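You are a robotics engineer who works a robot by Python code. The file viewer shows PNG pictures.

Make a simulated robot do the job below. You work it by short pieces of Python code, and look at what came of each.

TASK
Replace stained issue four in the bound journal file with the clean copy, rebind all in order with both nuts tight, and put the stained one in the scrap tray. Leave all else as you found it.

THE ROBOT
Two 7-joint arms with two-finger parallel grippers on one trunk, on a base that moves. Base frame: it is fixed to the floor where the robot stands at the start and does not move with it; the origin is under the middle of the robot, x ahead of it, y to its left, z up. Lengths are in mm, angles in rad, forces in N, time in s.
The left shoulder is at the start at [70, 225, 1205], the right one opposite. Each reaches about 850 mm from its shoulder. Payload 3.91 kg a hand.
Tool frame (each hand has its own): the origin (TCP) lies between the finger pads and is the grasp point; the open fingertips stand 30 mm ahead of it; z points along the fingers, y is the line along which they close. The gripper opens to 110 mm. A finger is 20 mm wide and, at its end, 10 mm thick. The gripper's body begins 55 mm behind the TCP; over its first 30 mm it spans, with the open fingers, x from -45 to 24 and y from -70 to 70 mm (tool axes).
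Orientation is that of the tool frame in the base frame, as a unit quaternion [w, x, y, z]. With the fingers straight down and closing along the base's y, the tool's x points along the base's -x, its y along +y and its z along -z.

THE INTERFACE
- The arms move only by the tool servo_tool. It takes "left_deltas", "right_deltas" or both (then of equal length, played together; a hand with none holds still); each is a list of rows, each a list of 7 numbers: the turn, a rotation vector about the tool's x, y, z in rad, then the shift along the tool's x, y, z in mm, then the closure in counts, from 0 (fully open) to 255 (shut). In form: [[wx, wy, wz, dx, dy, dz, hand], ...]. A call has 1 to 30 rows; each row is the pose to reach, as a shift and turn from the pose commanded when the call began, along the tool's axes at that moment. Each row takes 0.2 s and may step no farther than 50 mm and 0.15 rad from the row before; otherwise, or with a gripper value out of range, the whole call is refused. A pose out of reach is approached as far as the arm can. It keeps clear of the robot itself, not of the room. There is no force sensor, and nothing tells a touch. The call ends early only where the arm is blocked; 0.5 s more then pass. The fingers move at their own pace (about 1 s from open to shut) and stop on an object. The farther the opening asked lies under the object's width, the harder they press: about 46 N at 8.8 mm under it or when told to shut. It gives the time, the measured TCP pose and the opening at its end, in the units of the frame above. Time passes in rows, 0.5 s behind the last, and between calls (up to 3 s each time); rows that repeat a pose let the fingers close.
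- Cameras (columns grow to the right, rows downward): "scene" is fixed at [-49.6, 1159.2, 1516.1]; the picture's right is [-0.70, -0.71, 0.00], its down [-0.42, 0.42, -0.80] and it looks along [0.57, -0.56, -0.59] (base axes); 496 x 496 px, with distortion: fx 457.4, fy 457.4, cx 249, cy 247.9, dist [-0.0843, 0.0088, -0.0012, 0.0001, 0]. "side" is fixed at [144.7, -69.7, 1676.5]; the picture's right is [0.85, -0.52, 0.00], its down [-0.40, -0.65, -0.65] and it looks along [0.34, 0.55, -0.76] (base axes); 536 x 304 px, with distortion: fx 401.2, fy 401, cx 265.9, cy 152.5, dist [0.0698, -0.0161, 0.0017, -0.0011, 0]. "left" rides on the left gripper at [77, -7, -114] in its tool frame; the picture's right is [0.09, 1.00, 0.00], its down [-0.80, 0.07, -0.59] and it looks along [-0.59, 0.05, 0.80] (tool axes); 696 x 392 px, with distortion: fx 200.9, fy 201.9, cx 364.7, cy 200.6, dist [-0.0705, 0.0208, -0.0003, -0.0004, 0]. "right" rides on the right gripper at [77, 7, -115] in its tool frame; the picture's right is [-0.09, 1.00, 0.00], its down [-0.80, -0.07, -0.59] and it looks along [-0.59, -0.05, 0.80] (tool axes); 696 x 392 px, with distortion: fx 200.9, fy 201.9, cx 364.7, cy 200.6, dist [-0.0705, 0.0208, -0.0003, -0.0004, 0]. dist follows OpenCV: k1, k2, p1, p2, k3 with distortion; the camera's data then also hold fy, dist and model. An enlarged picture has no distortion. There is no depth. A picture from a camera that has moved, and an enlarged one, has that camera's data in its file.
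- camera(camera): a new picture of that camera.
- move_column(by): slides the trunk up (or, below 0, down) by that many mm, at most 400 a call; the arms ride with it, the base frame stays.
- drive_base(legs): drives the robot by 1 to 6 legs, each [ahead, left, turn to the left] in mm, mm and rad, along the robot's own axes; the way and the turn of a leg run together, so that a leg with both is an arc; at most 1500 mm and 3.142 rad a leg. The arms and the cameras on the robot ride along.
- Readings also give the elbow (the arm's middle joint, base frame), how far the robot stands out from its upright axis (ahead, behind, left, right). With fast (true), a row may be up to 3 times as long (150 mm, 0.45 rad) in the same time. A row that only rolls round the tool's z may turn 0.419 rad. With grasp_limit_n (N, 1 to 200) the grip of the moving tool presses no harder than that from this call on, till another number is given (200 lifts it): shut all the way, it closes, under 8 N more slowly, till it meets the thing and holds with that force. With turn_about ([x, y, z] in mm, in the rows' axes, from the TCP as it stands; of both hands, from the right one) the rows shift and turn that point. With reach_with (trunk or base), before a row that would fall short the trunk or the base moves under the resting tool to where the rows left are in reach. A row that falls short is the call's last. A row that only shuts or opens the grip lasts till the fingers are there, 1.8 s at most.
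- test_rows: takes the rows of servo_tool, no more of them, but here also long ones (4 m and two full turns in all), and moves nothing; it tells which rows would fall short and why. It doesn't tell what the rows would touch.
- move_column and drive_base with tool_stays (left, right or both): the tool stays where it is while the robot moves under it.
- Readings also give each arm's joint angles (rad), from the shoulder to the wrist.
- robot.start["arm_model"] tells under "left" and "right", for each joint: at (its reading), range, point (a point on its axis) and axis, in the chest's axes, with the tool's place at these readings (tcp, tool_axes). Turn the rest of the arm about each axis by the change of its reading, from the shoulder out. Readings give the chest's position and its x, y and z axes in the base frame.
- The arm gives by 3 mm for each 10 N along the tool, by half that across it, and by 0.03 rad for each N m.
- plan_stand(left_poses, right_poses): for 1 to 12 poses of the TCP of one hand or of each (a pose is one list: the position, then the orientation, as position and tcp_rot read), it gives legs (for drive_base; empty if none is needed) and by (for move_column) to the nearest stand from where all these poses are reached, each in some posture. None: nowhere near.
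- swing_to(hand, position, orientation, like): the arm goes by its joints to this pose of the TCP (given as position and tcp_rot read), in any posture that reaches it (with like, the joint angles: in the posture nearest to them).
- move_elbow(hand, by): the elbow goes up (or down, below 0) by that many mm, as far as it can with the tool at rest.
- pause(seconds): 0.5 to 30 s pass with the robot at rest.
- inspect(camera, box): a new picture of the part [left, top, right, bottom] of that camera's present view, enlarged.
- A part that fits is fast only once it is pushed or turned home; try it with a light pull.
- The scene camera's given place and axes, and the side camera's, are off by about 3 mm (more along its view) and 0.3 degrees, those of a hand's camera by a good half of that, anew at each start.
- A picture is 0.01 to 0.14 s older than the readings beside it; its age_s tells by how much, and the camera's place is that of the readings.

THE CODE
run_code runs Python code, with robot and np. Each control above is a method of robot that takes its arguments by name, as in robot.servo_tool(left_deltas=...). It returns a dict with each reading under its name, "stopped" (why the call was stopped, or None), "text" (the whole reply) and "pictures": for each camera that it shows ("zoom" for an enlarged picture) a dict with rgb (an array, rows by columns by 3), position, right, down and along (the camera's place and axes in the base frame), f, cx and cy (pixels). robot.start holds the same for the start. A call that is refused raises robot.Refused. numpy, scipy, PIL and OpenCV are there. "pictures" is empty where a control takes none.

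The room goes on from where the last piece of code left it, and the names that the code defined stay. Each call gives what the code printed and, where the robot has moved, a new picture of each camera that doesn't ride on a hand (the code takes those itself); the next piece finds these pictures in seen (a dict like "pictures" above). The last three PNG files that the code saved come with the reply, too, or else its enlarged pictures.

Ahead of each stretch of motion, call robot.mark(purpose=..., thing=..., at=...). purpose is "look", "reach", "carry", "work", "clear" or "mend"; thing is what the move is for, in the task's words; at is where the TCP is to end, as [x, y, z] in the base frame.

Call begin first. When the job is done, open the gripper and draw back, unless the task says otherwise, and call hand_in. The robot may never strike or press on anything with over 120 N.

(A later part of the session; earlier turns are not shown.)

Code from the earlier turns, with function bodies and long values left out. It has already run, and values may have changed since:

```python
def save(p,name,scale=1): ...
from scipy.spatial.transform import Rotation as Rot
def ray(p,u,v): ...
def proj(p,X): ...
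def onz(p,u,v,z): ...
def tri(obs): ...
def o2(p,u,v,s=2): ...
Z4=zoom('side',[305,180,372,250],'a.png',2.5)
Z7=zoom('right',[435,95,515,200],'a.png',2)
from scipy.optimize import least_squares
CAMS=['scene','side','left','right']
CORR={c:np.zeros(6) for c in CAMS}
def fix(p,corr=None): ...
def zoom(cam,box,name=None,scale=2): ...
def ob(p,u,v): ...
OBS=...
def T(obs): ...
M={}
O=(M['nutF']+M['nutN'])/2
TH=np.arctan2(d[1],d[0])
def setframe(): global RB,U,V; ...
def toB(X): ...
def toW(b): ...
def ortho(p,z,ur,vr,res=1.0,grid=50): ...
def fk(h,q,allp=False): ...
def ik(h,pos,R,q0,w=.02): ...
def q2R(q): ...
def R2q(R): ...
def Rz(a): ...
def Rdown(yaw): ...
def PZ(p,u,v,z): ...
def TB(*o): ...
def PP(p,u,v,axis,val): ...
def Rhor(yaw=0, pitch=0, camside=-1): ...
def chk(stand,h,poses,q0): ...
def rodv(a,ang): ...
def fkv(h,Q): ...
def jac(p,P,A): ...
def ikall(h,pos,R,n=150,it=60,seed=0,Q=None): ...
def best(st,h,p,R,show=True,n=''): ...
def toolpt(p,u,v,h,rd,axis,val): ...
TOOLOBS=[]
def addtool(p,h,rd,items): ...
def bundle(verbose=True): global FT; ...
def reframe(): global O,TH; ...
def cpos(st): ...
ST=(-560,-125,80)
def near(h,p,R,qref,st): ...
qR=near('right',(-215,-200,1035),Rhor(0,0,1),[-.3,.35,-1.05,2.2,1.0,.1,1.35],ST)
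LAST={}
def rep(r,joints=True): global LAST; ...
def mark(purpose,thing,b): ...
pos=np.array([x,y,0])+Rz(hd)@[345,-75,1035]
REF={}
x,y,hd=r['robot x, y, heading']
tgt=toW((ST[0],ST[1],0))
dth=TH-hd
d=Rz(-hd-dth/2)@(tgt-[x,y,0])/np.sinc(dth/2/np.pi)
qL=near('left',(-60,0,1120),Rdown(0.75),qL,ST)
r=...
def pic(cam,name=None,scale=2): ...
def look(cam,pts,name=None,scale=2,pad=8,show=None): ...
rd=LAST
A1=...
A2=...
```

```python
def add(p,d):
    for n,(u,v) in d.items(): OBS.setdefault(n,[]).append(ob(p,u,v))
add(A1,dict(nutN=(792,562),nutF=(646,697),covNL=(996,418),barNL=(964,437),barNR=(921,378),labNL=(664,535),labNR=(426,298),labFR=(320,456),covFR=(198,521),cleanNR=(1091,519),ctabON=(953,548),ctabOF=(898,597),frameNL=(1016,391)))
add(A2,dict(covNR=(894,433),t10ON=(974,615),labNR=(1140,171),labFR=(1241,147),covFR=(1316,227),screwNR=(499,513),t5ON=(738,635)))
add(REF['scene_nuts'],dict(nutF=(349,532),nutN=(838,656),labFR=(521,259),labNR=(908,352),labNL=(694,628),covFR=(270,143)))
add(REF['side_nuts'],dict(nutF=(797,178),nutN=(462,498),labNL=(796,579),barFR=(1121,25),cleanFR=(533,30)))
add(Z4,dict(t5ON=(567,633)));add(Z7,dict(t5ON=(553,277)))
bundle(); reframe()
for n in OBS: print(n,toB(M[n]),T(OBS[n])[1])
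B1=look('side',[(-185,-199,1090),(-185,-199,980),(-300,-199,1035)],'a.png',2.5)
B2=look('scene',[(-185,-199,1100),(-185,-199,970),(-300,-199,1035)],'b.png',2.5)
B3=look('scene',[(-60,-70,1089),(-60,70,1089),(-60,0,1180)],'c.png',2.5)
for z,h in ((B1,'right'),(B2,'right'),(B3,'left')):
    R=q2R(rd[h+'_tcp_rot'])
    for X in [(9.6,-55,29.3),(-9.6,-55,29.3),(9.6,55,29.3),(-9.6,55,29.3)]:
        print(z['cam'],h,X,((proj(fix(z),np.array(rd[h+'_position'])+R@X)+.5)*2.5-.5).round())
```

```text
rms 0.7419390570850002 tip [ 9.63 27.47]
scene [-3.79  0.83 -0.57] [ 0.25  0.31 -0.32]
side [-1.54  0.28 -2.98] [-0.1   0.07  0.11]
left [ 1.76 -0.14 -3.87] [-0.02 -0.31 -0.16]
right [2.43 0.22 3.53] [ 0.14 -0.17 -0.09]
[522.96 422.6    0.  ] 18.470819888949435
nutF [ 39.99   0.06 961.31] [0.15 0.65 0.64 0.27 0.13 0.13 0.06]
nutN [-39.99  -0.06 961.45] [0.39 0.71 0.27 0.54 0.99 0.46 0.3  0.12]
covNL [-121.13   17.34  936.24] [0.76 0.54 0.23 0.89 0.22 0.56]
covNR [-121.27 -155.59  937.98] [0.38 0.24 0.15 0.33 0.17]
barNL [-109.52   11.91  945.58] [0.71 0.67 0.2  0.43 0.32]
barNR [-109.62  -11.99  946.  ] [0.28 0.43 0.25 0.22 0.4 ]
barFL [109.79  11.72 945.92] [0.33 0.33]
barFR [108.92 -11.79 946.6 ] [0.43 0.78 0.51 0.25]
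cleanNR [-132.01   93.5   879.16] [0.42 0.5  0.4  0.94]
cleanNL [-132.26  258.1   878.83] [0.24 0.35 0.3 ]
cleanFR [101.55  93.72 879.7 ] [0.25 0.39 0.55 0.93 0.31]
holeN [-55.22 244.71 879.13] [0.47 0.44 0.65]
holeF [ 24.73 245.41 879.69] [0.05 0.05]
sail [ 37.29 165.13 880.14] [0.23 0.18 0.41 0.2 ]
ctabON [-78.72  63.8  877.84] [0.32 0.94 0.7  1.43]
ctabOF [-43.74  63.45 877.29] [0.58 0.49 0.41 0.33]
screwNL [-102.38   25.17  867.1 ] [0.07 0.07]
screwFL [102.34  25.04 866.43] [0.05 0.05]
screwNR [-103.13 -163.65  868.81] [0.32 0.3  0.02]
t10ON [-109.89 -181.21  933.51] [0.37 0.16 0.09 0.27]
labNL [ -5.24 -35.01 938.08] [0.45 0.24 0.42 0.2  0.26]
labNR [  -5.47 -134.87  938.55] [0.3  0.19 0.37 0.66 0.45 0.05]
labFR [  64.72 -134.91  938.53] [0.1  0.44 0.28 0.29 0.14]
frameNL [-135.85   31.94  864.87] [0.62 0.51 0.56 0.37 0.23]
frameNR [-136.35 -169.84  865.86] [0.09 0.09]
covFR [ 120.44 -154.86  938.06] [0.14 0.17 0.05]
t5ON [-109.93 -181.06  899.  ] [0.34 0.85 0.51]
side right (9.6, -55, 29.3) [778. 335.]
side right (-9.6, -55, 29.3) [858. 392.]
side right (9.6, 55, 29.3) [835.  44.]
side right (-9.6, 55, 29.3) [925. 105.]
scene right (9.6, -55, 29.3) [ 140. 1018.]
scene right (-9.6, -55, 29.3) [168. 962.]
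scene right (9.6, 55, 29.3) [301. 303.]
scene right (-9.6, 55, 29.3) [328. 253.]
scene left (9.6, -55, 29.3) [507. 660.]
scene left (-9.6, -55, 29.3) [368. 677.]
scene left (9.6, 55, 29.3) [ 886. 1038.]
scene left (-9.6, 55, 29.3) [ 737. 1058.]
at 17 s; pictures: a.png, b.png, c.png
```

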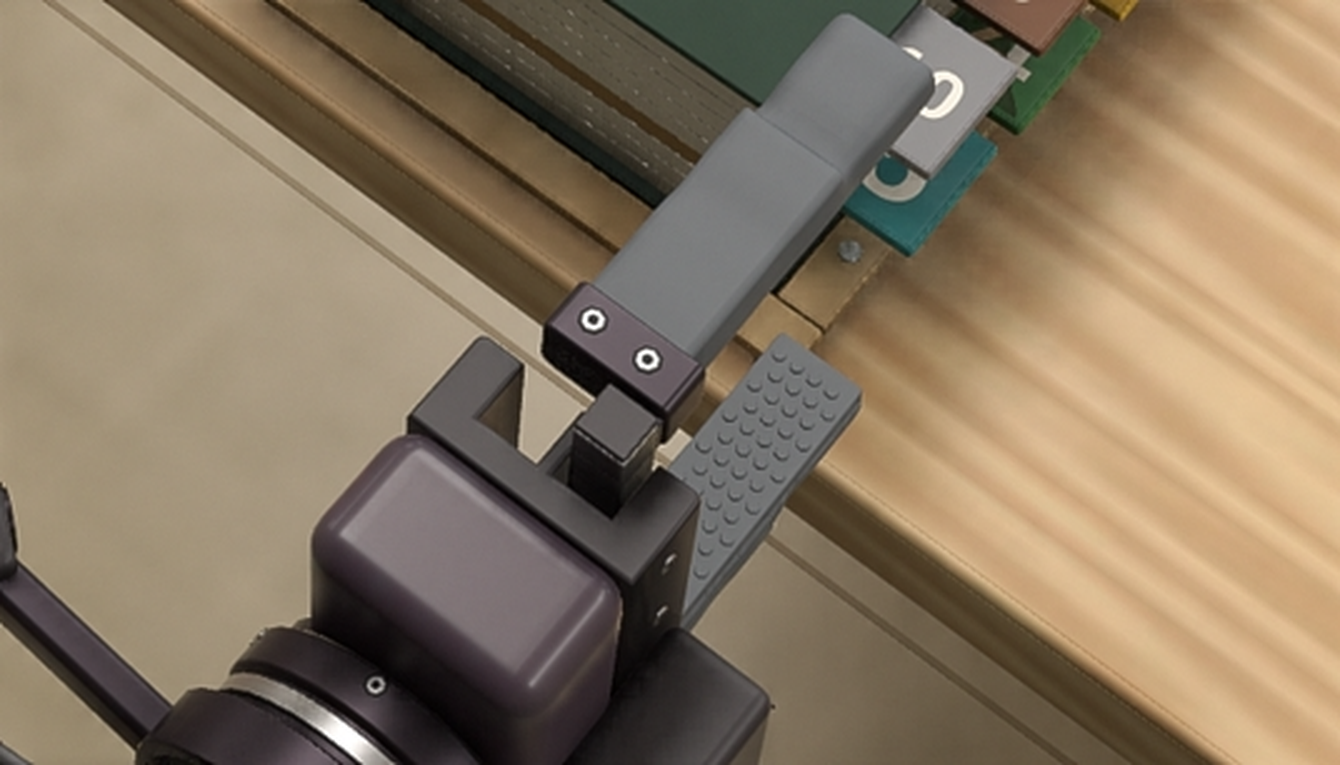

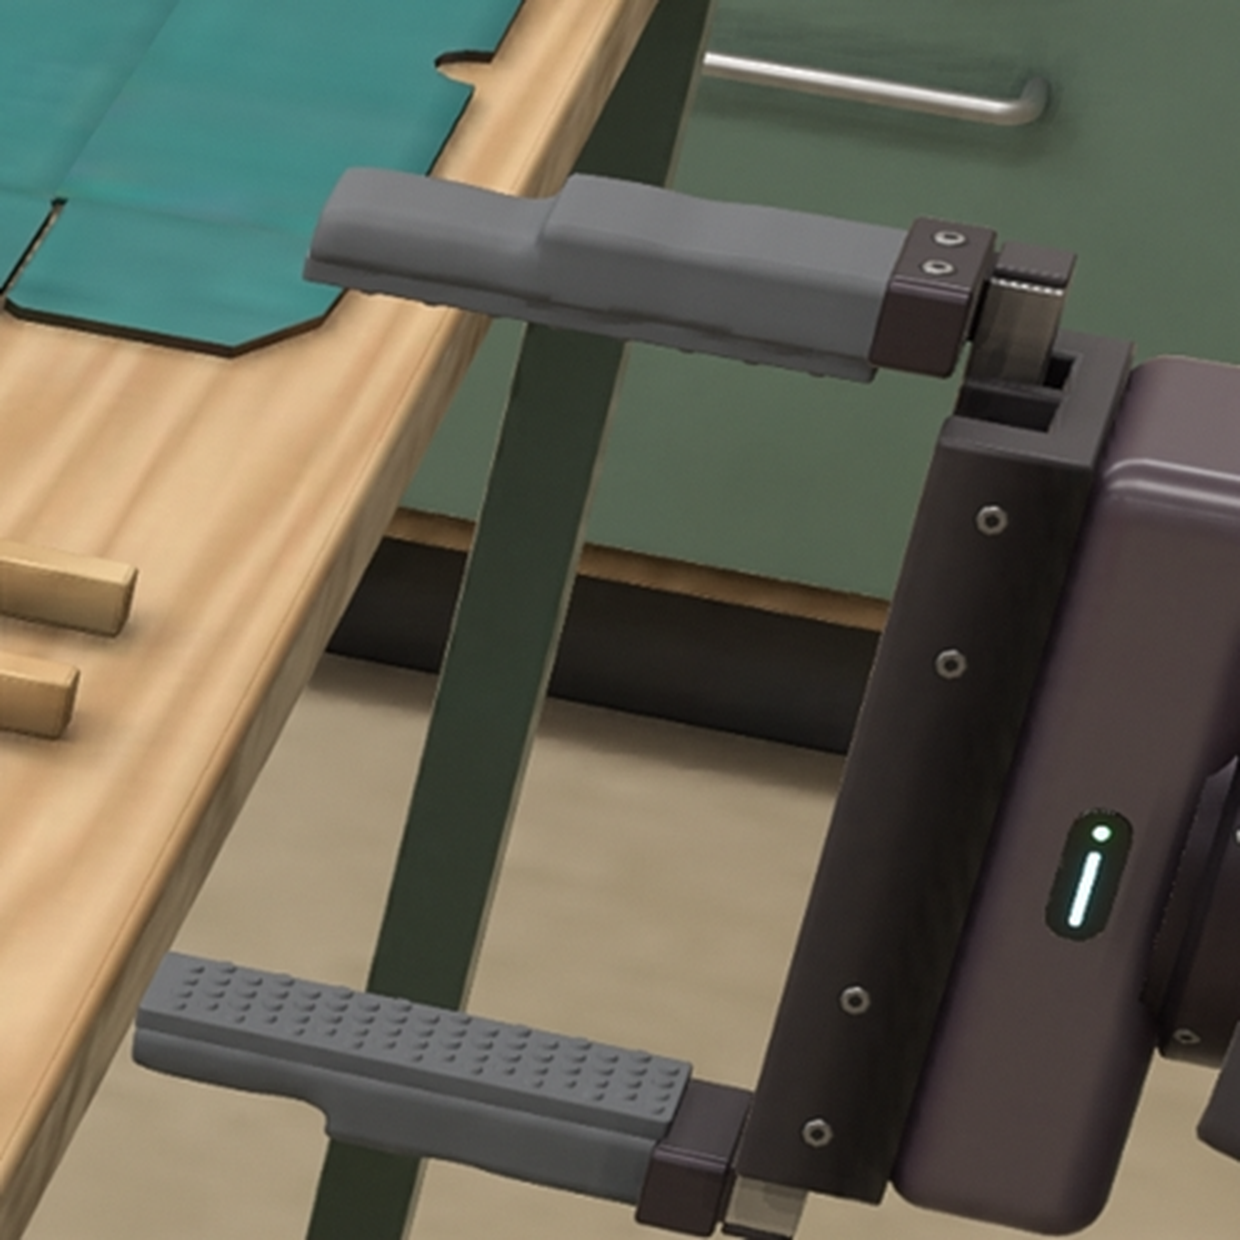

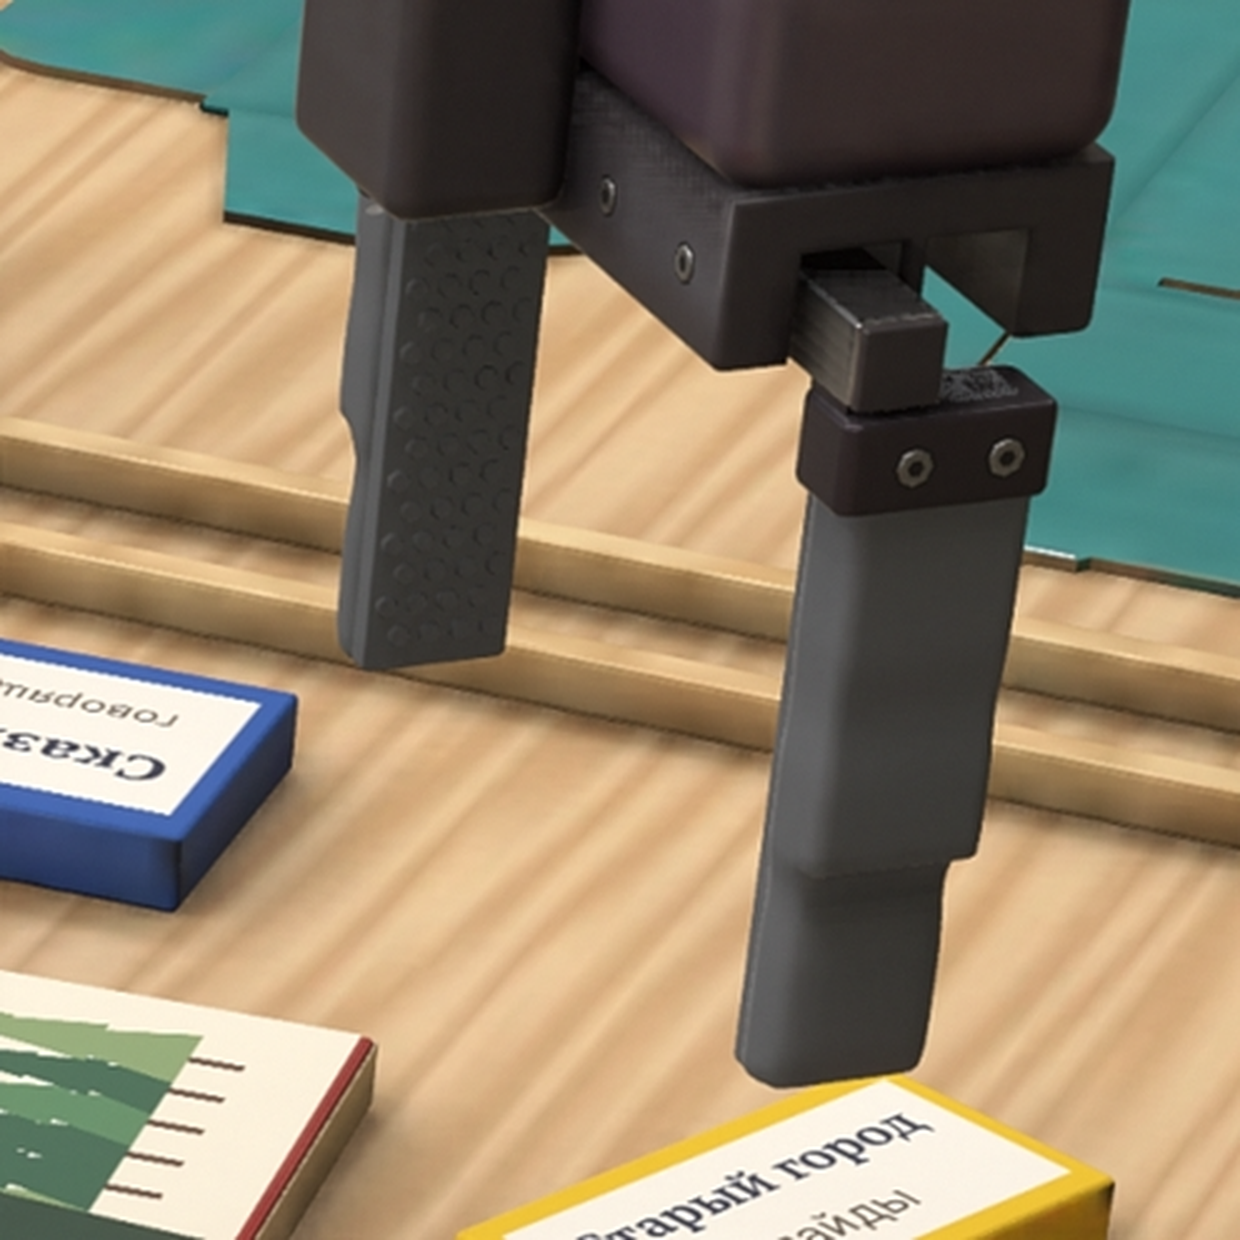

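```python
addtool(B1,'right',rd,[((1,-1),(783,333)),((-1,-1),(863,391))])
addtool(B2,'right',rd,[((1,-1),(136,1020)),((-1,-1),(167,953)),((1,1),(303,281))])
addtool(B3,'left',rd,[((1,-1),(504,653)),((-1,-1),(364,669))])
FT=np.array([9.7,28,0.])
def bundle(verbose=True):
    global FT
    names=list(OBS); X0=np.array([T(OBS[n])[0] for n in names])
    sig={'scene':[3,3,5,.004,.004,.004],'side':[3,3,5,.004,.004,.004],'left':[1.5,1.5,2.5,.003,.003,.003],'right':[1.5,1.5,2.5,.003,.003,.003]}
    S=np.concatenate([sig[c] for c in CAMS])
    def res(x):
        corr={c:(x[:24]*S)[6*i:6*i+6] for i,c in enumerate(CAMS)}
        ft=x[24:27]; X=x[27:].reshape(-1,3); out=[x[:24],(ft-[9.8,29,0])/[.4,3,.7]]; cache={}
        def e1(p,u,v,Xi,s0):
            if id(p) not in cache: cache[id(p)]=fix(p,corr)
            q=cache[id(p)]; d=np.linalg.norm(Xi-q['position'])
            return (proj(q,Xi)-[u,v])*d/q['f']/np.hypot(s0,0.6*d/q['f'])
        for n,Xi in zip(names,X):
            for p,u,v in OBS[n]: out.append(e1(p,u,v,Xi,.3))
        for (p,u,v),t,R,sx,y in TOOLOBS: out.append(e1(p,u,v,t+R@[sx*ft[0],y+np.sign(y)*ft[2],ft[1]],.15 if p['cam'] in('left','right') else .4))
        return np.concatenate(out)
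    x0=np.r_[np.concatenate([CORR[c] for c in CAMS])/S,FT,X0.ravel()]
    so=least_squares(res,x0,loss='soft_l1',f_scale=2)
    for i,c in enumerate(CAMS): CORR[c]=(so.x[:24]*S)[6*i:6*i+6]
    FT=so.x[24:27]
    for n,Xi in zip(names,so.x[27:].reshape(-1,3)): M[n]=Xi
    if verbose:
        print('rms',np.sqrt(np.mean(so.fun**2)),'tip',FT, 'tool res',so.fun[-2*len(TOOLOBS):])
        for c in CAMS: print(c,CORR[c][:3],np.degrees(CORR[c][3:]))
bundle(); reframe()
for n in OBS: print(n,toB(M[n]),T(OBS[n])[1])
print('layers',[PP(A2,*x,0,-117.5) for x in [(356,445),(405,441),(455,437),(507,433),(557,426),(613,421),(667,415),(719,410),(770,405),(826,400)]])
print('tab5',[PP(A2,*x,0,-110) for x in [(738,635),(720,632),(638,422),(619,422)]],'tab10',[PP(A2,*x,0,-110) for x in [(974,615),(953,611)]])
print('cover',[PP(A2,*x,0,-121.3) for x in [(894,433),(878,432)]])
print('nut',[PP(REF['scene_nuts'],*x,1,13) for x in [(812,701),(808,756)]])
print('nut verts N',[PZ(REF['side_nuts'],*x,961.5) for x in [(371,487),(427,432),(472,429),(555,513),(541,550),(453,571),(406,562),(379,532)]])
```

```text
rms 0.7214456760668151 tip [ 9.76 29.24  0.96] tool res [-1.02  0.82  1.01 -1.19  1.96 -0.47  0.24 -0.52  0.85 -0.98  0.95 -0.53  0.16  0.21 -0.52  0.79 -0.75  0.66 -0.4   0.42 -1.49 -0.07 -0.49 -0.37 -0.98  0.79
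 -0.47  0.79  0.99 -0.95  0.03  2.62 -0.75  2.22 -0.95 -0.59 -1.27 -0.34]
scene [-2.52  2.13  0.07] [ 0.31  0.24 -0.18]
side [-3.59  2.63 -2.51] [0.03 0.17 0.07]
left [ 1.48 -1.58 -4.69] [-0.27 -0.22 -0.12]
right [ 2.71 -0.99  2.35] [-0.08 -0.24 -0.14]
[522.55 422.77   0.  ] 18.478125356774587
nutF [ 40.01   0.05 961.2 ] [0.1  0.67 0.42 0.3  0.29 0.07 0.09]
nutN [-40.01  -0.05 961.19] [0.45 0.51 0.25 0.69 0.97 0.42 0.35 0.06]
covNL [-121.08   17.4   935.73] [0.59 0.48 0.12 0.78 0.37 0.81]
covNR [-121.07 -155.28  937.52] [0.3  0.37 0.14 0.33 0.23]
barNL [-109.56   11.87  945.22] [0.57 0.55 0.1  0.43 0.34]
barNR [-109.66  -12.03  945.65] [0.3  0.42 0.24 0.23 0.38]
barFL [109.82  11.66 945.97] [0.37 0.37]
barFR [108.92 -11.82 946.75] [0.52 0.75 0.36 0.27]
cleanNR [-131.73   93.57  878.68] [0.26 0.39 0.29 0.64]
cleanNL [-131.93  258.25  878.47] [0.33 0.23 0.22]
cleanFR [101.92  93.63 879.78] [0.35 0.35 1.03 1.14 0.23]
holeN [-54.83 244.8  878.94] [0.46 0.28 0.51]
holeF [ 25.09 245.31 879.65] [0.04 0.04]
sail [ 37.73 165.07 879.92] [0.09 0.19 0.5  0.47]
ctabON [-78.38  63.83 877.44] [0.23 0.9  0.54 1.23]
ctabOF [-43.43  63.5  877.04] [0.6  0.51 0.59 0.51]
screwNL [-101.9    24.99  866.41] [0.08 0.08]
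screwFL [102.7   25.12 866.8 ] [0.38 0.38]
screwNR [-102.49 -163.42  867.85] [0.4  0.2  0.23]
t10ON [-109.68 -181.    933.03] [0.3  0.29 0.18 0.25]
labNL [ -5.19 -34.99 937.91] [0.45 0.15 0.27 0.22 0.21]
labNR [  -5.42 -134.82  938.34] [0.23 0.19 0.41 0.71 0.38 0.12]
labFR [  64.77 -135.08  938.25] [0.23 0.46 0.43 0.19 0.12]
frameNL [-135.58   31.93  864.24] [0.47 0.54 0.38 0.21 0.29]
frameNR [-135.98 -169.93  865.02] [0.1 0.1]
covFR [ 120.53 -155.24  937.69] [0.1  0.27 0.18]
t5ON [-109.48 -180.84  898.32] [0.12 0.76 0.64]
layers [array([-117.5 , -151.09,  866.29]), array([-117.5 , -151.19,  872.87]), array([-117.5 , -151.29,  879.55]), array([-117.5 , -151.42,  886.47]), array([-117.5 , -151.19,  893.3 ]), array([-117.5 , -151.25,  900.74]), array([-117.5 , -151.17,  907.95]), array([-117.5 , -151.19,  914.82]), array([-117.5 , -151.19,  921.54]), array([-117.5 , -151.25,  928.86])]
tab5 [array([-110.  , -180.74,  898.66]), array([-110. , -180.1,  896.3]), array([-110.  , -152.65,  898.74]), array([-110.  , -152.43,  896.24])] tab10 [array([-110.  , -180.91,  933.39]), array([-110.  , -180.11,  930.63])]
cover [array([-121.3 , -155.13,  937.84]), array([-121.3 , -154.84,  935.89])]
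nut [array([-40.54,  13.  , 960.7 ]), array([-40.82,  13.  , 951.12])]
nut verts N [array([-47.03,  11.03, 961.5 ]), array([-33.92,  11.32, 961.5 ]), array([-29.33,   6.75, 961.5 ]), array([-33.96, -11.88, 961.5 ]), array([-40.56, -14.51, 961.5 ]), array([-51.53,  -7.4 , 961.5 ]), array([-54.51,  -1.33, 961.5 ]), array([-52.72,   4.99, 961.5 ])]
at 17 s; pictures: none, as the robot has not moved
```

```python
CMD={}; GRIP={'left':0,'right':0}
def meas(h,r=None):
    r=r or LAST; return toB(r[h+'_position']),RB.T@q2R(r[h+'_tcp_rot'])
def sync(h): CMD[h]=meas(h)
sync('left'); sync('right')
def cnt(w): return float(np.clip(255*(1-w/110),0,255))
def rv(R): return Rot.from_matrix(R).as_rotvec()
def ex(v): return Rot.from_rotvec(v).as_matrix()
def plan(h,wps,acc=500.):
    """wps: dicts p,R,w(opening),v(mm/s),om(rad/s),r(blend). -> list of (p,R,grip) each 0.2 s"""
    p,R=CMD[h]; g=GRIP[h]; K=[(np.array(p,float),R,g,0,0,0)]
    for w in wps:
        p=np.array(w.get('p',p),float); R=w.get('R',R); g=cnt(w['w']) if 'w' in w else g
        K.append((p,R,g,w.get('v',160.),w.get('om',.6),w.get('r',0.)))
    n=len(K)-1; L=[np.linalg.norm(K[i+1][0]-K[i][0]) for i in range(n)]
    W=[rv(K[i+1][1]@K[i][1].T) for i in range(n)]
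    def at(s):
        i=min(int(s),n-1); f=s-i
        return K[i][0]+(K[i+1][0]-K[i][0])*f, ex(W[i]*f)@K[i][1], K[i][2]+(K[i+1][2]-K[i][2])*f
    def pos(s):
        for j in range(1,n):
            r_=K[j][5]
            if r_>0:
                a=min(.5,r_/max(L[j-1],1e-6)); b=min(.5,r_/max(L[j],1e-6))
                if j-a<s<j+b:
                    t=.5*(s-(j-a))/a if s<j else .5+.5*(s-j)/b
                    return (1-t)**2*at(j-a)[0]+2*t*(1-t)*K[j][0]+t*t*at(j+b)[0]
        return at(s)[0]
    S=np.linspace(0,n,120*n+1); P=np.array([pos(x) for x in S]); seg=np.minimum(((S[1:]+S[:-1])/2).astype(int),n-1)
    ds=np.linalg.norm(np.diff(P,axis=0),axis=1); da=np.array([np.linalg.norm(W[i])/120 for i in seg])
    dl=np.maximum(np.maximum(ds,da*200),1e-4)
    vm=dl/np.maximum(np.maximum(ds/np.array([K[i+1][3] for i in seg]),da/np.array([K[i+1][4] for i in seg])),1e-6)
    v=np.r_[0,np.minimum(vm[1:],vm[:-1]),0]
    for i in range(1,len(v)): v[i]=min(v[i],np.sqrt(v[i-1]**2+2*acc*dl[i-1]))
    for i in range(len(v)-2,-1,-1): v[i]=min(v[i],np.sqrt(v[i+1]**2+2*acc*dl[i]))
    t=np.r_[0,np.cumsum(2*dl/(v[1:]+v[:-1]))]; N=max(1,int(np.ceil(t[-1]/.2)))
    out=[]
    for k in range(1,N+1):
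        x=np.interp(t[-1]*k/N,t,S); _,R,g=at(x); out.append((pos(x),R,g))
    return out
def torows(h,seq):
    p0,R0=CMD[h]
    return [[*map(float,rv(R0.T@R)),*map(float,R0.T@(p-p0)),float(round(g))] for p,R,g in seq]
def err(h):
    p,R=meas(h); print('  ',h,'meas-cmd',p-CMD[h][0],'deg',np.degrees(rv(R@CMD[h][1].T)))
def play(seqs,**kw):
    n=max(len(q) for q in seqs.values())
    seqs={h:q+[q[-1]]*(n-len(q)) for h,q in seqs.items()}
    for a in range(0,n,30):
        r=robot.servo_tool(**{h+'_deltas':torows(h,q[a:a+30]) for h,q in seqs.items()},**kw)
        for h,q in seqs.items():
            e=q[a:a+30][-1]; CMD[h]=(e[0],e[1]); GRIP[h]=e[2]
        if r['stopped']: print('STOPPED',r['text']); break
    rep(r)
    for h in seqs: err(h)
    return r
def go(h,*wps,acc=500.,**kw):
    q=plan(h,wps,acc); print('rows',len(q)); return play({h:q},**kw)
def test(h,*wps):
    q=plan(h,wps); k=int(np.ceil(len(q)/30)); q=q[::-1][::k][::-1]
    print(robot.test_rows(**{h+'_deltas':torows(h,q)})['text'])
def grip(h,w,**kw):
    return play({h:[(CMD[h][0],CMD[h][1],cnt(w))]},**kw)
Y0=np.radians(45)
mark('reach','near nut',(-40,0,980))
r=go('left',dict(p=(-40,0,1030),R=Rdown(Y0),w=46,r=30),dict(p=(-40,0,980),v=70))
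C1=look('left',[(-40,-30,961),(-40,30,961),(-70,0,961),(-10,0,961)],'a.png',show=['nutN'])
C2=look('scene',[(-40,-40,940),(-40,40,1000),(-80,0,961),(10,0,961)],'b.png',show=['nutN'])
```

```text
rows 8
t 18.9 stopped: None
  left [-40.17   0.17 979.2 ] z [-0.01 -0.   -1.  ] x [-0.71 -0.71  0.01] w 45.8 [ 1.92  0.37 -2.22  1.57 -1.05  0.33 -2.75]
  right [-213.29 -198.61 1034.6 ] z [1. 0. 0.] x [-0.  1. -0.] w 110.1 [-0.46  0.42 -1.09  2.28  1.09  0.15  1.35]
   left meas-cmd [-0.17  0.17 -0.8 ] deg [-0.11  0.45 -0.04]
left nutN [670. 417.]
scene nutN [529. 520.]
at 19 s; pictures: scene, side, a.png, b.png
```

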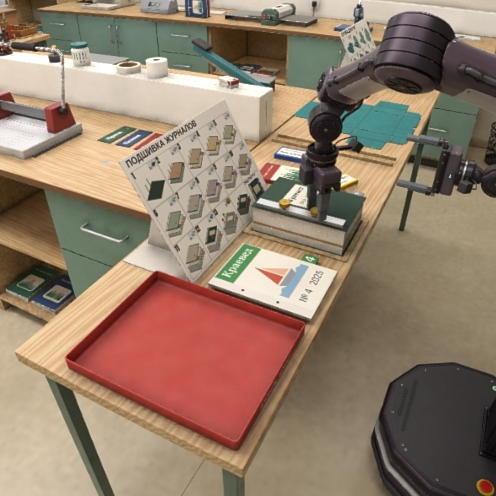

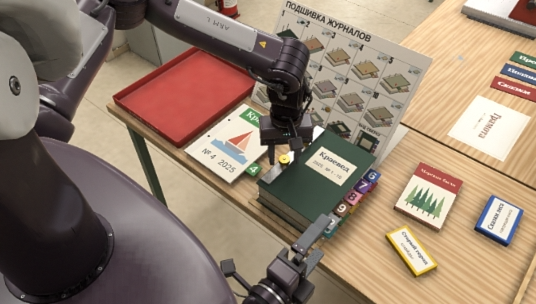

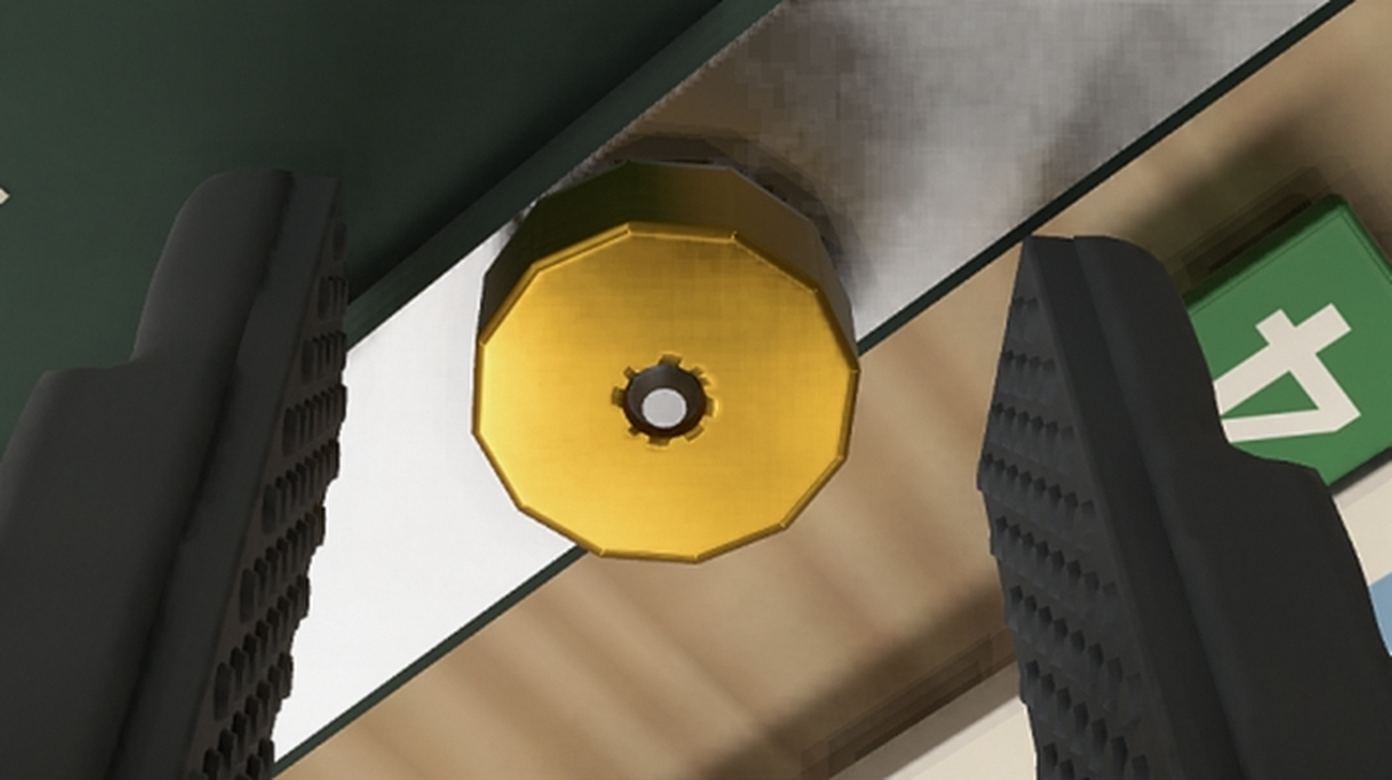

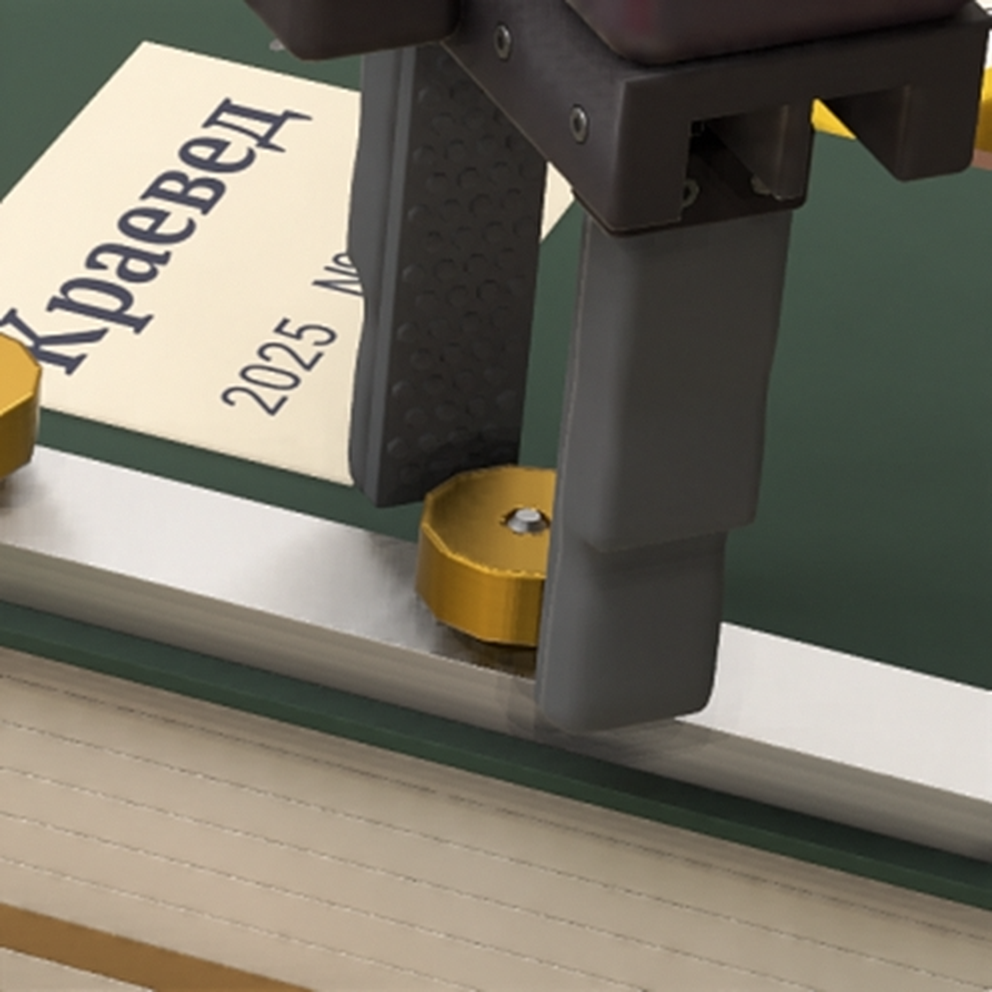

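```python
rd=LAST
add(C1,dict(nutN=(665,400))); add(C2,dict(nutN=(526,520)))
addtool(C1,'left',rd,[((1,-1),(340,178)),((1,1),(1026,238))]); addtool(C2,'left',rd,[((-1,-1),(381,506))])
Oo,THo=O.copy(),TH
bundle()
for n in ['nutN','nutF','covNL','covNR','t5ON','cleanNR']: print(n,toB(M[n]),T(OBS[n])[1])
print(PZ(C1,665,400,toB(M['nutN'])[2]))
print([PZ(C1,*x,961.2) for x in [(626,400),(706,400),(474,432),(859,372),(630,224),(697,563)]])
```

```text
rms 0.7876111042892602 tip [ 9.79 29.16  1.03] tool res [-2.02 -0.49  0.06 -2.01  2.23 -1.54  0.43 -1.1   0.72 -1.26  0.9  -0.63  0.33  0.18 -0.39  1.   -0.64  0.4  -0.33  0.1  -1.58 -0.33 -0.5  -0.68 -1.25  0.65
 -0.65  0.72  1.03 -1.07  0.12  2.43 -0.62  2.18 -0.56 -0.87 -0.97 -0.61  1.86  1.81 -0.49  0.76 -2.08  2.43]
scene [-2.44  1.58 -1.57] [ 0.26  0.22 -0.2 ]
side [-3.82  2.08 -2.89] [-0.02  0.18  0.07]
left [ 1.62 -1.1  -4.58] [-0.18 -0.24 -0.14]
right [ 2.9  -1.    2.15] [-0.11 -0.3  -0.18]
nutN [-39.86  -0.14 960.78] [0.58 0.38 0.32 0.79 0.98 0.49 0.32 0.08 0.85 0.41]
nutF [ 40.22   0.09 960.84] [0.14 0.64 0.43 0.27 0.25 0.11 0.07]
covNL [-121.07   17.35  935.43] [0.61 0.45 0.1  0.8  0.37 0.79]
covNR [-121.02 -155.32  937.26] [0.27 0.37 0.11 0.32 0.28]
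t5ON [-109.34 -180.94  897.92] [0.12 0.73 0.62]
cleanNR [-131.77   93.57  878.31] [0.23 0.36 0.23 0.59]
[-40.4   -0.87 960.78]
[array([-38.51,  -2.76, 961.2 ]), array([-42.71,   0.75, 961.2 ]), array([-28.8 ,  -7.58, 961.2 ]), array([-52.06,   5.73, 961.2 ]), array([-47.27, -12.55, 961.2 ]), array([-33.66,  10.71, 961.2 ])]
at 19 s; pictures: none, as the robot has not moved
```

```python
def rollseq(h,ang,g,dz=0.,step=.4,soft=True):
    # ang>0: anticlockwise seen from above, about the tool's own z
    p,R=CMD[h]; a=abs(ang)
    st=[.15,.3] if soft else [.25]
    tail=[.25]
    n=max(0,int(np.ceil((a-sum(st)-sum(tail))/step)))
    st=np.array(st+[(a-sum(st)-sum(tail))/max(n,1)]*n+tail); cum=np.cumsum(st)*a/st.sum()*np.sign(ang)
    return cum
def roll(h,ang,g=None,dz=0.,pre=None,post=None,soft=True,**kw):
    p,R=CMD[h]; g=GRIP[h] if g is None else g
    rows=[]
    if pre is not None: rows+=[[0,0,0,0,0,0,float(round(pre))]]
    for c in rollseq(h,ang,g,soft=soft): rows.append([0,0,float(-c),0,0,float(-dz*c/ang),float(round(g))])
    if post is not None: rows.append(rows[-1][:6]+[float(round(post))])
    r=robot.servo_tool(**{h+'_deltas':rows},**kw)
    CMD[h]=(p-R[:,2]*dz,R@Rz(-ang)); GRIP[h]=g if post is None else post
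    if r['stopped']: print('STOPPED',r['text'])
    rep(r); err(h); return r
mark('work','near nut',(-40.3,-0.5,979.5))
NUTC=np.array([-40.2,-0.6,980.3])
p,R=CMD['left']
play({'left':[(NUTC,R,cnt(34)),(NUTC,R,255)]})
r=roll('left',np.radians(300))
C3=look('left',[(-40,-30,961),(-40,30,961),(-70,0,961),(-10,0,961)],'a.png',show=['nutN'])
C4=look('scene',[(-40,-40,940),(-40,40,1000),(-80,0,961),(10,0,961)],'b.png',show=['nutN'])
```

```text
t 20.1 stopped: None
  left [-39.91  -0.34 979.3 ] z [-0.01 -0.   -1.  ] x [-0.71 -0.71  0.01] w 25.8 [ 1.92  0.37 -2.22  1.56 -1.05  0.33 -2.76]
  right [-213.29 -198.61 1034.5 ] z [1. 0. 0.] x [-0.  1. -0.] w 110.1 [-0.46  0.42 -1.09  2.28  1.09  0.15  1.35]
   left meas-cmd [ 0.29  0.26 -1.  ] deg [-0.11  0.45 -0.04]
t 23.5 stopped: None
  left [-39.88  -0.24 981.  ] z [-0.  0. -1.] x [-0.97  0.26  0.  ] w 25.8 [ 1.75  0.45 -1.97  1.52 -1.25  0.17  2.38]
  right [-213.26 -198.51 1034.3 ] z [1. 0. 0.] x [-0.  1. -0.] w 110.1 [-0.46  0.43 -1.08  2.27  1.09  0.15  1.36]
   left meas-cmd [0.32 0.36 0.7 ] deg [0.03 0.11 0.19]
left nutN [686. 427.]
scene nutN [529. 520.]
at 23 s; pictures: scene, side, a.png, b.png
```

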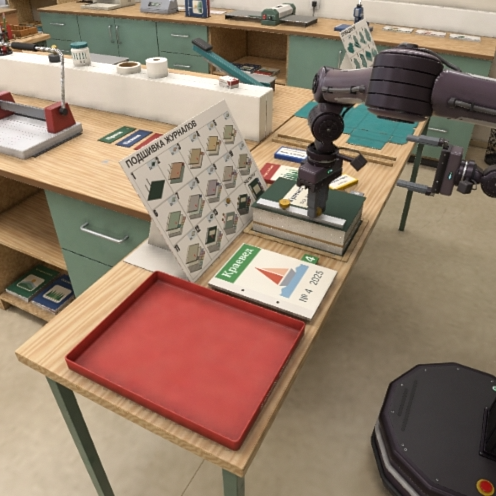

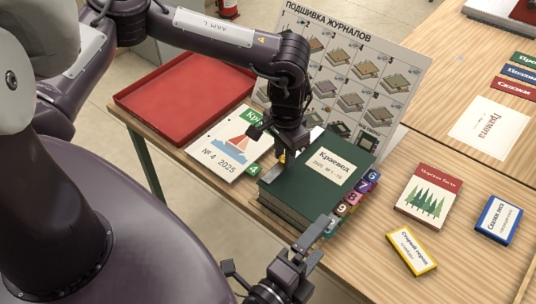

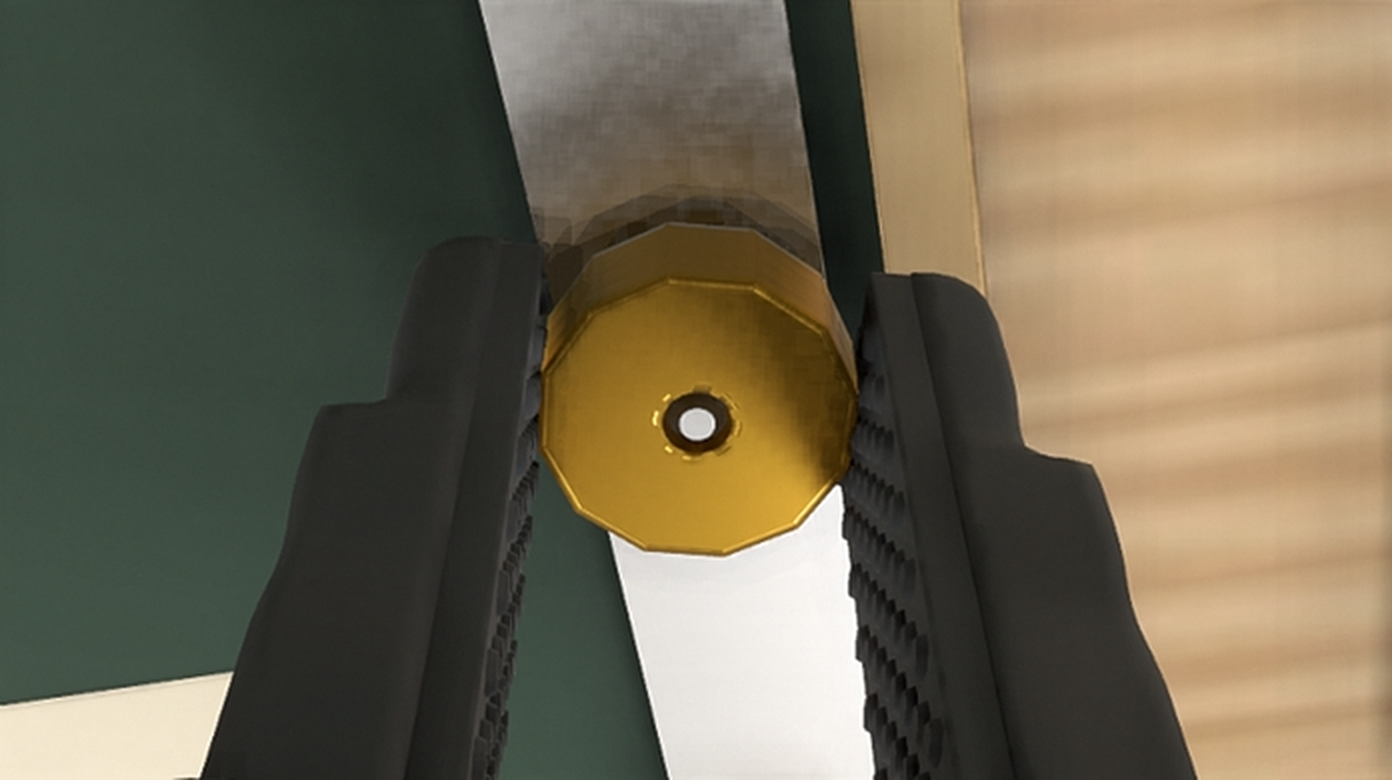

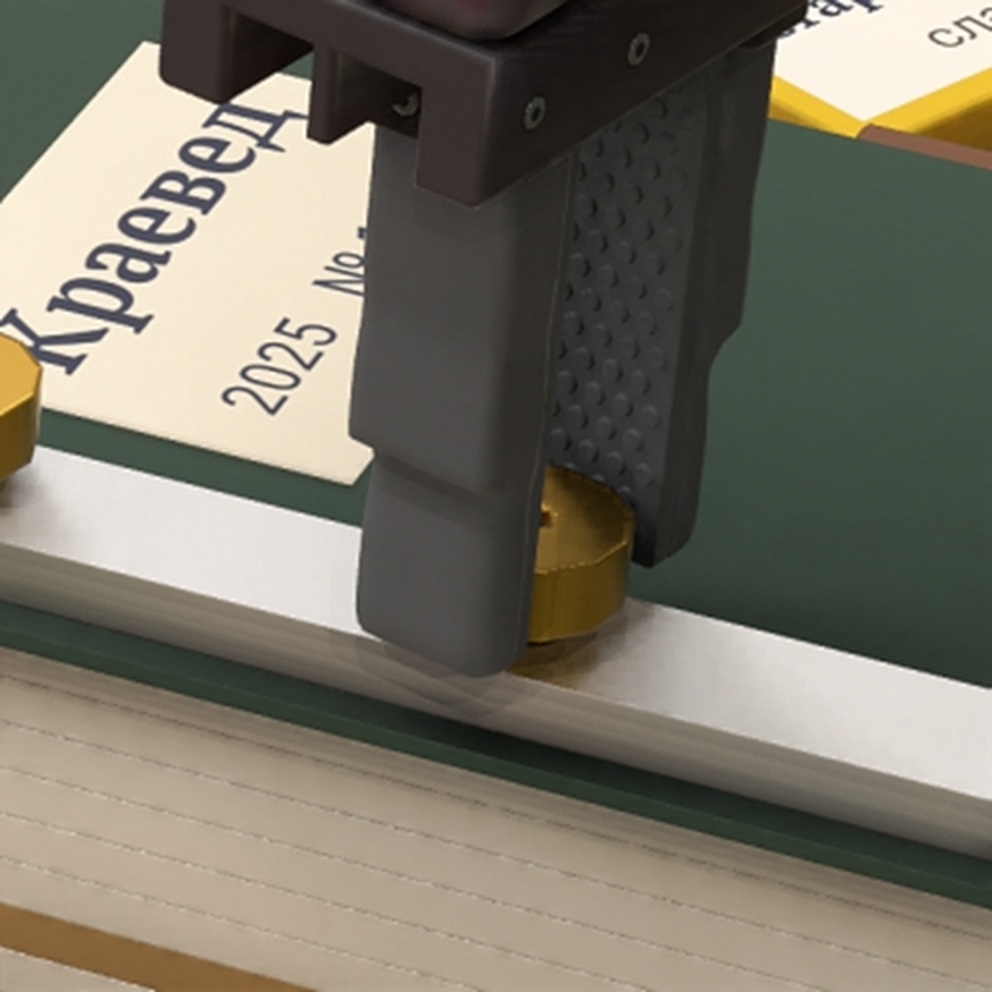

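```python
def stroke(h,back,fwd,dz=0.,wopen=37,show=True,**kw):
    # open, roll by back, shut, roll by fwd (both anticlockwise from above >0), rising dz while turning the nut
    p,R=CMD[h]; go_=float(round(cnt(wopen))); rows=[[0,0,0,0,0,0,go_]]
    nb=int(np.ceil(abs(back)/.415)); nf=int(np.ceil(abs(fwd)/.415))
    for i in range(1,nb+1): rows.append([0,0,-back*i/nb,0,0,0,go_])
    rows.append([0,0,-back,0,0,0,255.])
    for i in range(1,nf+1): rows.append([0,0,-back-fwd*i/nf,0,0,-dz*i/nf,255.])
    r=robot.servo_tool(**{h+'_deltas':[[float(x) for x in w] for w in rows]},**kw)
    CMD[h]=(p-R[:,2]*dz,R@Rz(-back-fwd)); GRIP[h]=255
    if r['stopped']: print('STOPPED',r['text'])
    global LAST; LAST=r
    pm,Rm=meas(h); print('t',r['time'],pm,'w',r[h+'_gripper_width'],'j7',r[h+'_joint angles'][6],'err',pm-CMD[h][0],np.degrees(rv(Rm@CMD[h][1].T)))
    return r
D=np.radians
TURN={'N':300}
r=stroke('left',D(-300),D(330),dz=1.0); TURN['N']+=330
r=stroke('left',D(-330),D(330),dz=1.0); TURN['N']+=330
C5=look('left',[(-40,-30,961),(-40,30,961),(-70,0,961),(-10,0,961)],'a.png',show=['nutN'])
C6=look('scene',[(-40,-40,940),(-40,40,1000),(-80,0,961),(10,0,961)],'b.png',show=['nutN'])
```

```text
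t 30.7 [-40.45  -0.69 981.5 ] w 23.9 j7 2.882 err [-0.25 -0.09  0.2 ] [0.   0.11 0.13]
t 38.4 [-41.15   1.66 982.6 ] w 25.6 j7 2.894 err [-0.95  2.26  0.3 ] [0.12 0.11 0.35]
left nutN [708. 420.]
scene nutN [529. 520.]
at 38 s; pictures: scene, side, a.png, b.png
```

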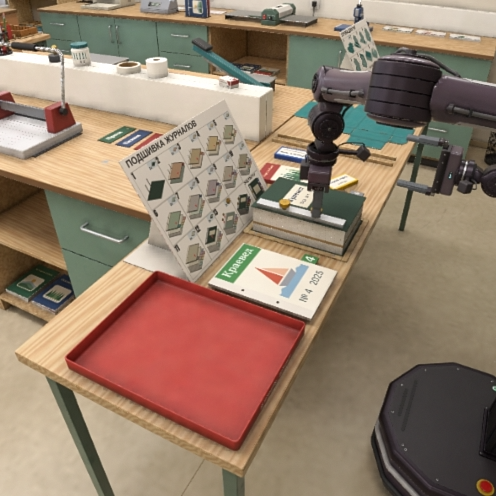

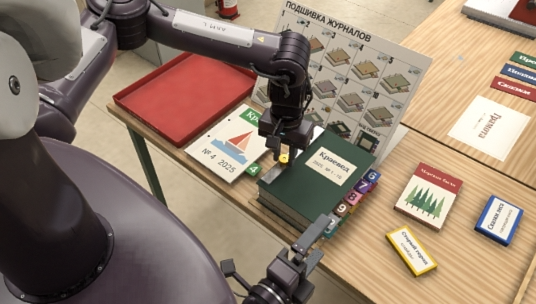

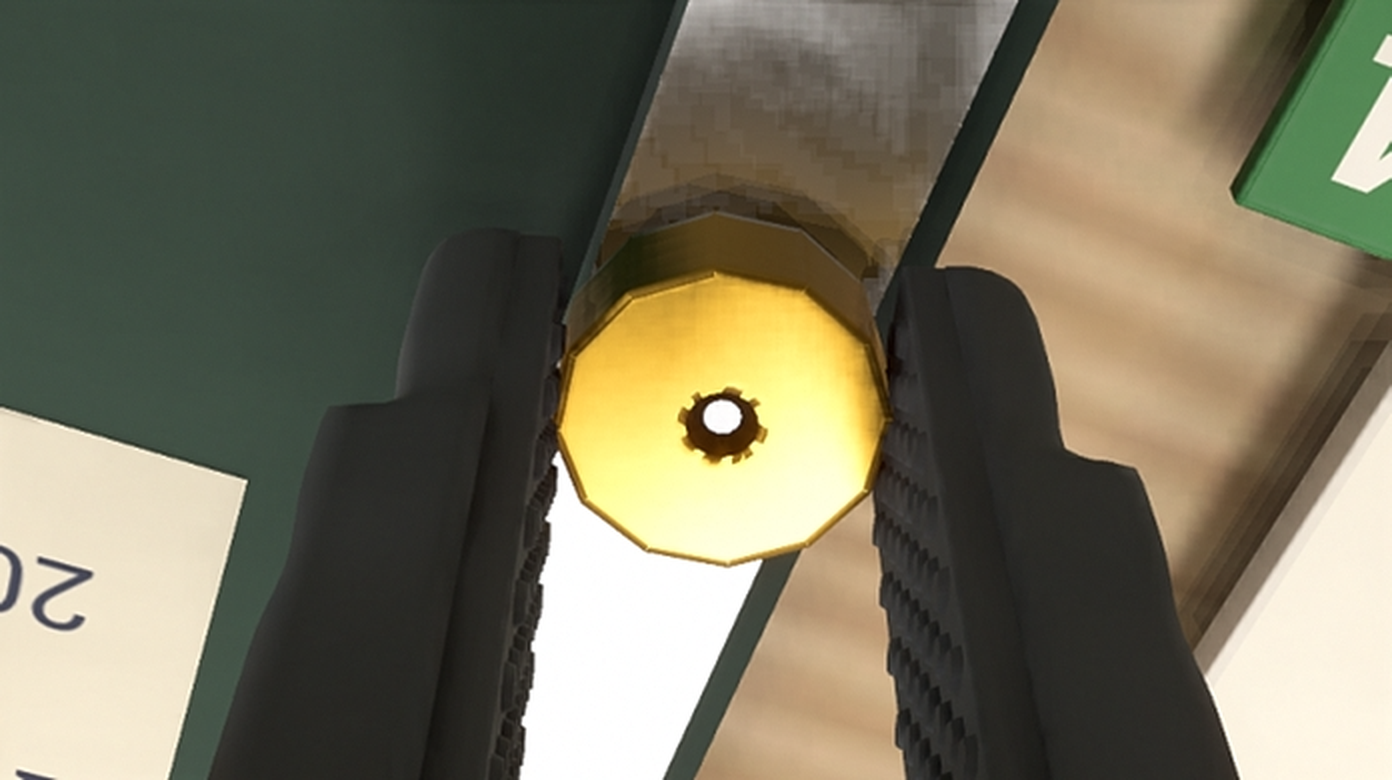

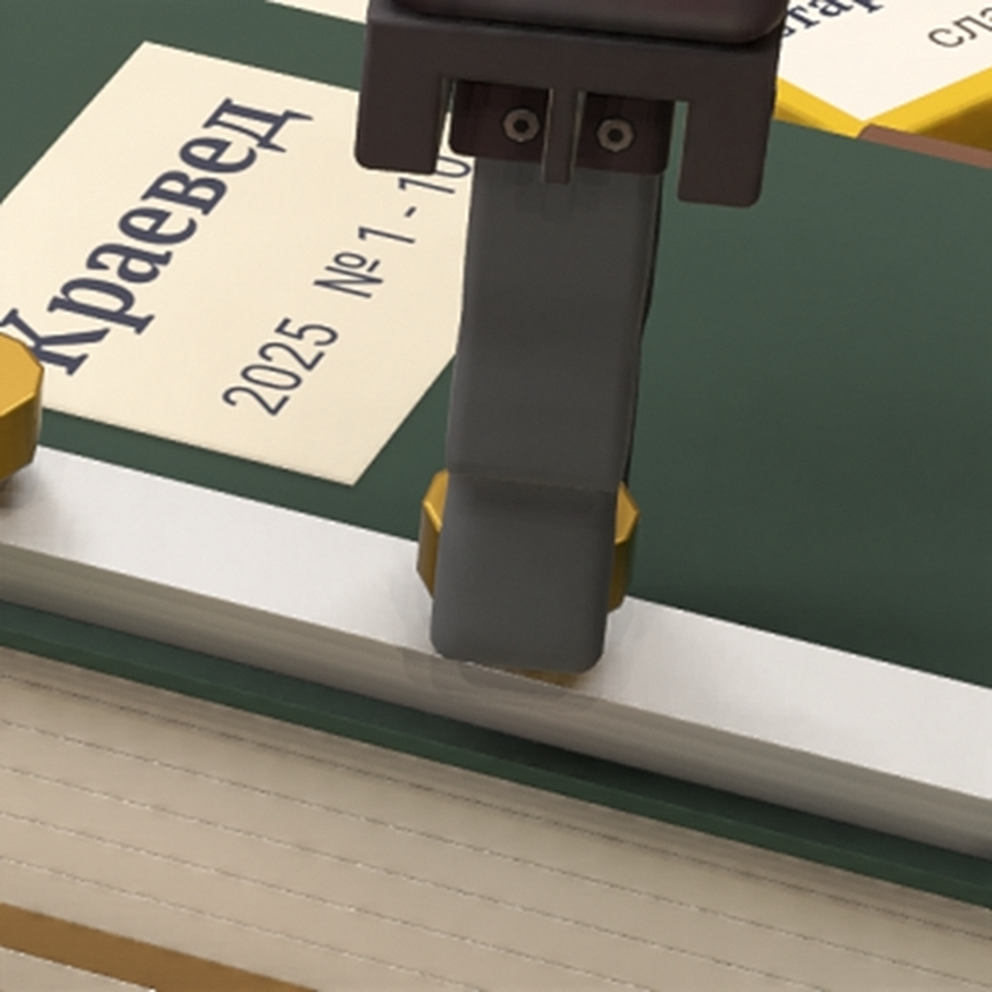

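```python
def nutview(u,name='a.png'):
    z=look('side',[(u,-22,961),(u,22,961),(u-25,0,945),(u+25,0,975)],name,show=[(u,0,961)]); return z
S1=nutview(-40,'b.png')
r=stroke('left',D(-330),D(330),dz=3.0); TURN['N']+=330
C5=look('left',[(-40,-30,961),(-40,30,961),(-70,0,961),(-10,0,961)],'a.png',show=['nutN'])
S2=nutview(-40,'c.png')
```

```text
side (-40, 0, 961) [531. 306.]
t 46.0 [-41.53  -0.43 983.6 ] w 25.6 j7 2.887 err [-1.33  0.17 -1.7 ] [0.01 0.34 0.13]
left nutN [711. 424.]
side (-40, 0, 961) [531. 306.]
at 46 s; pictures: scene, side, b.png, a.png, c.png
```

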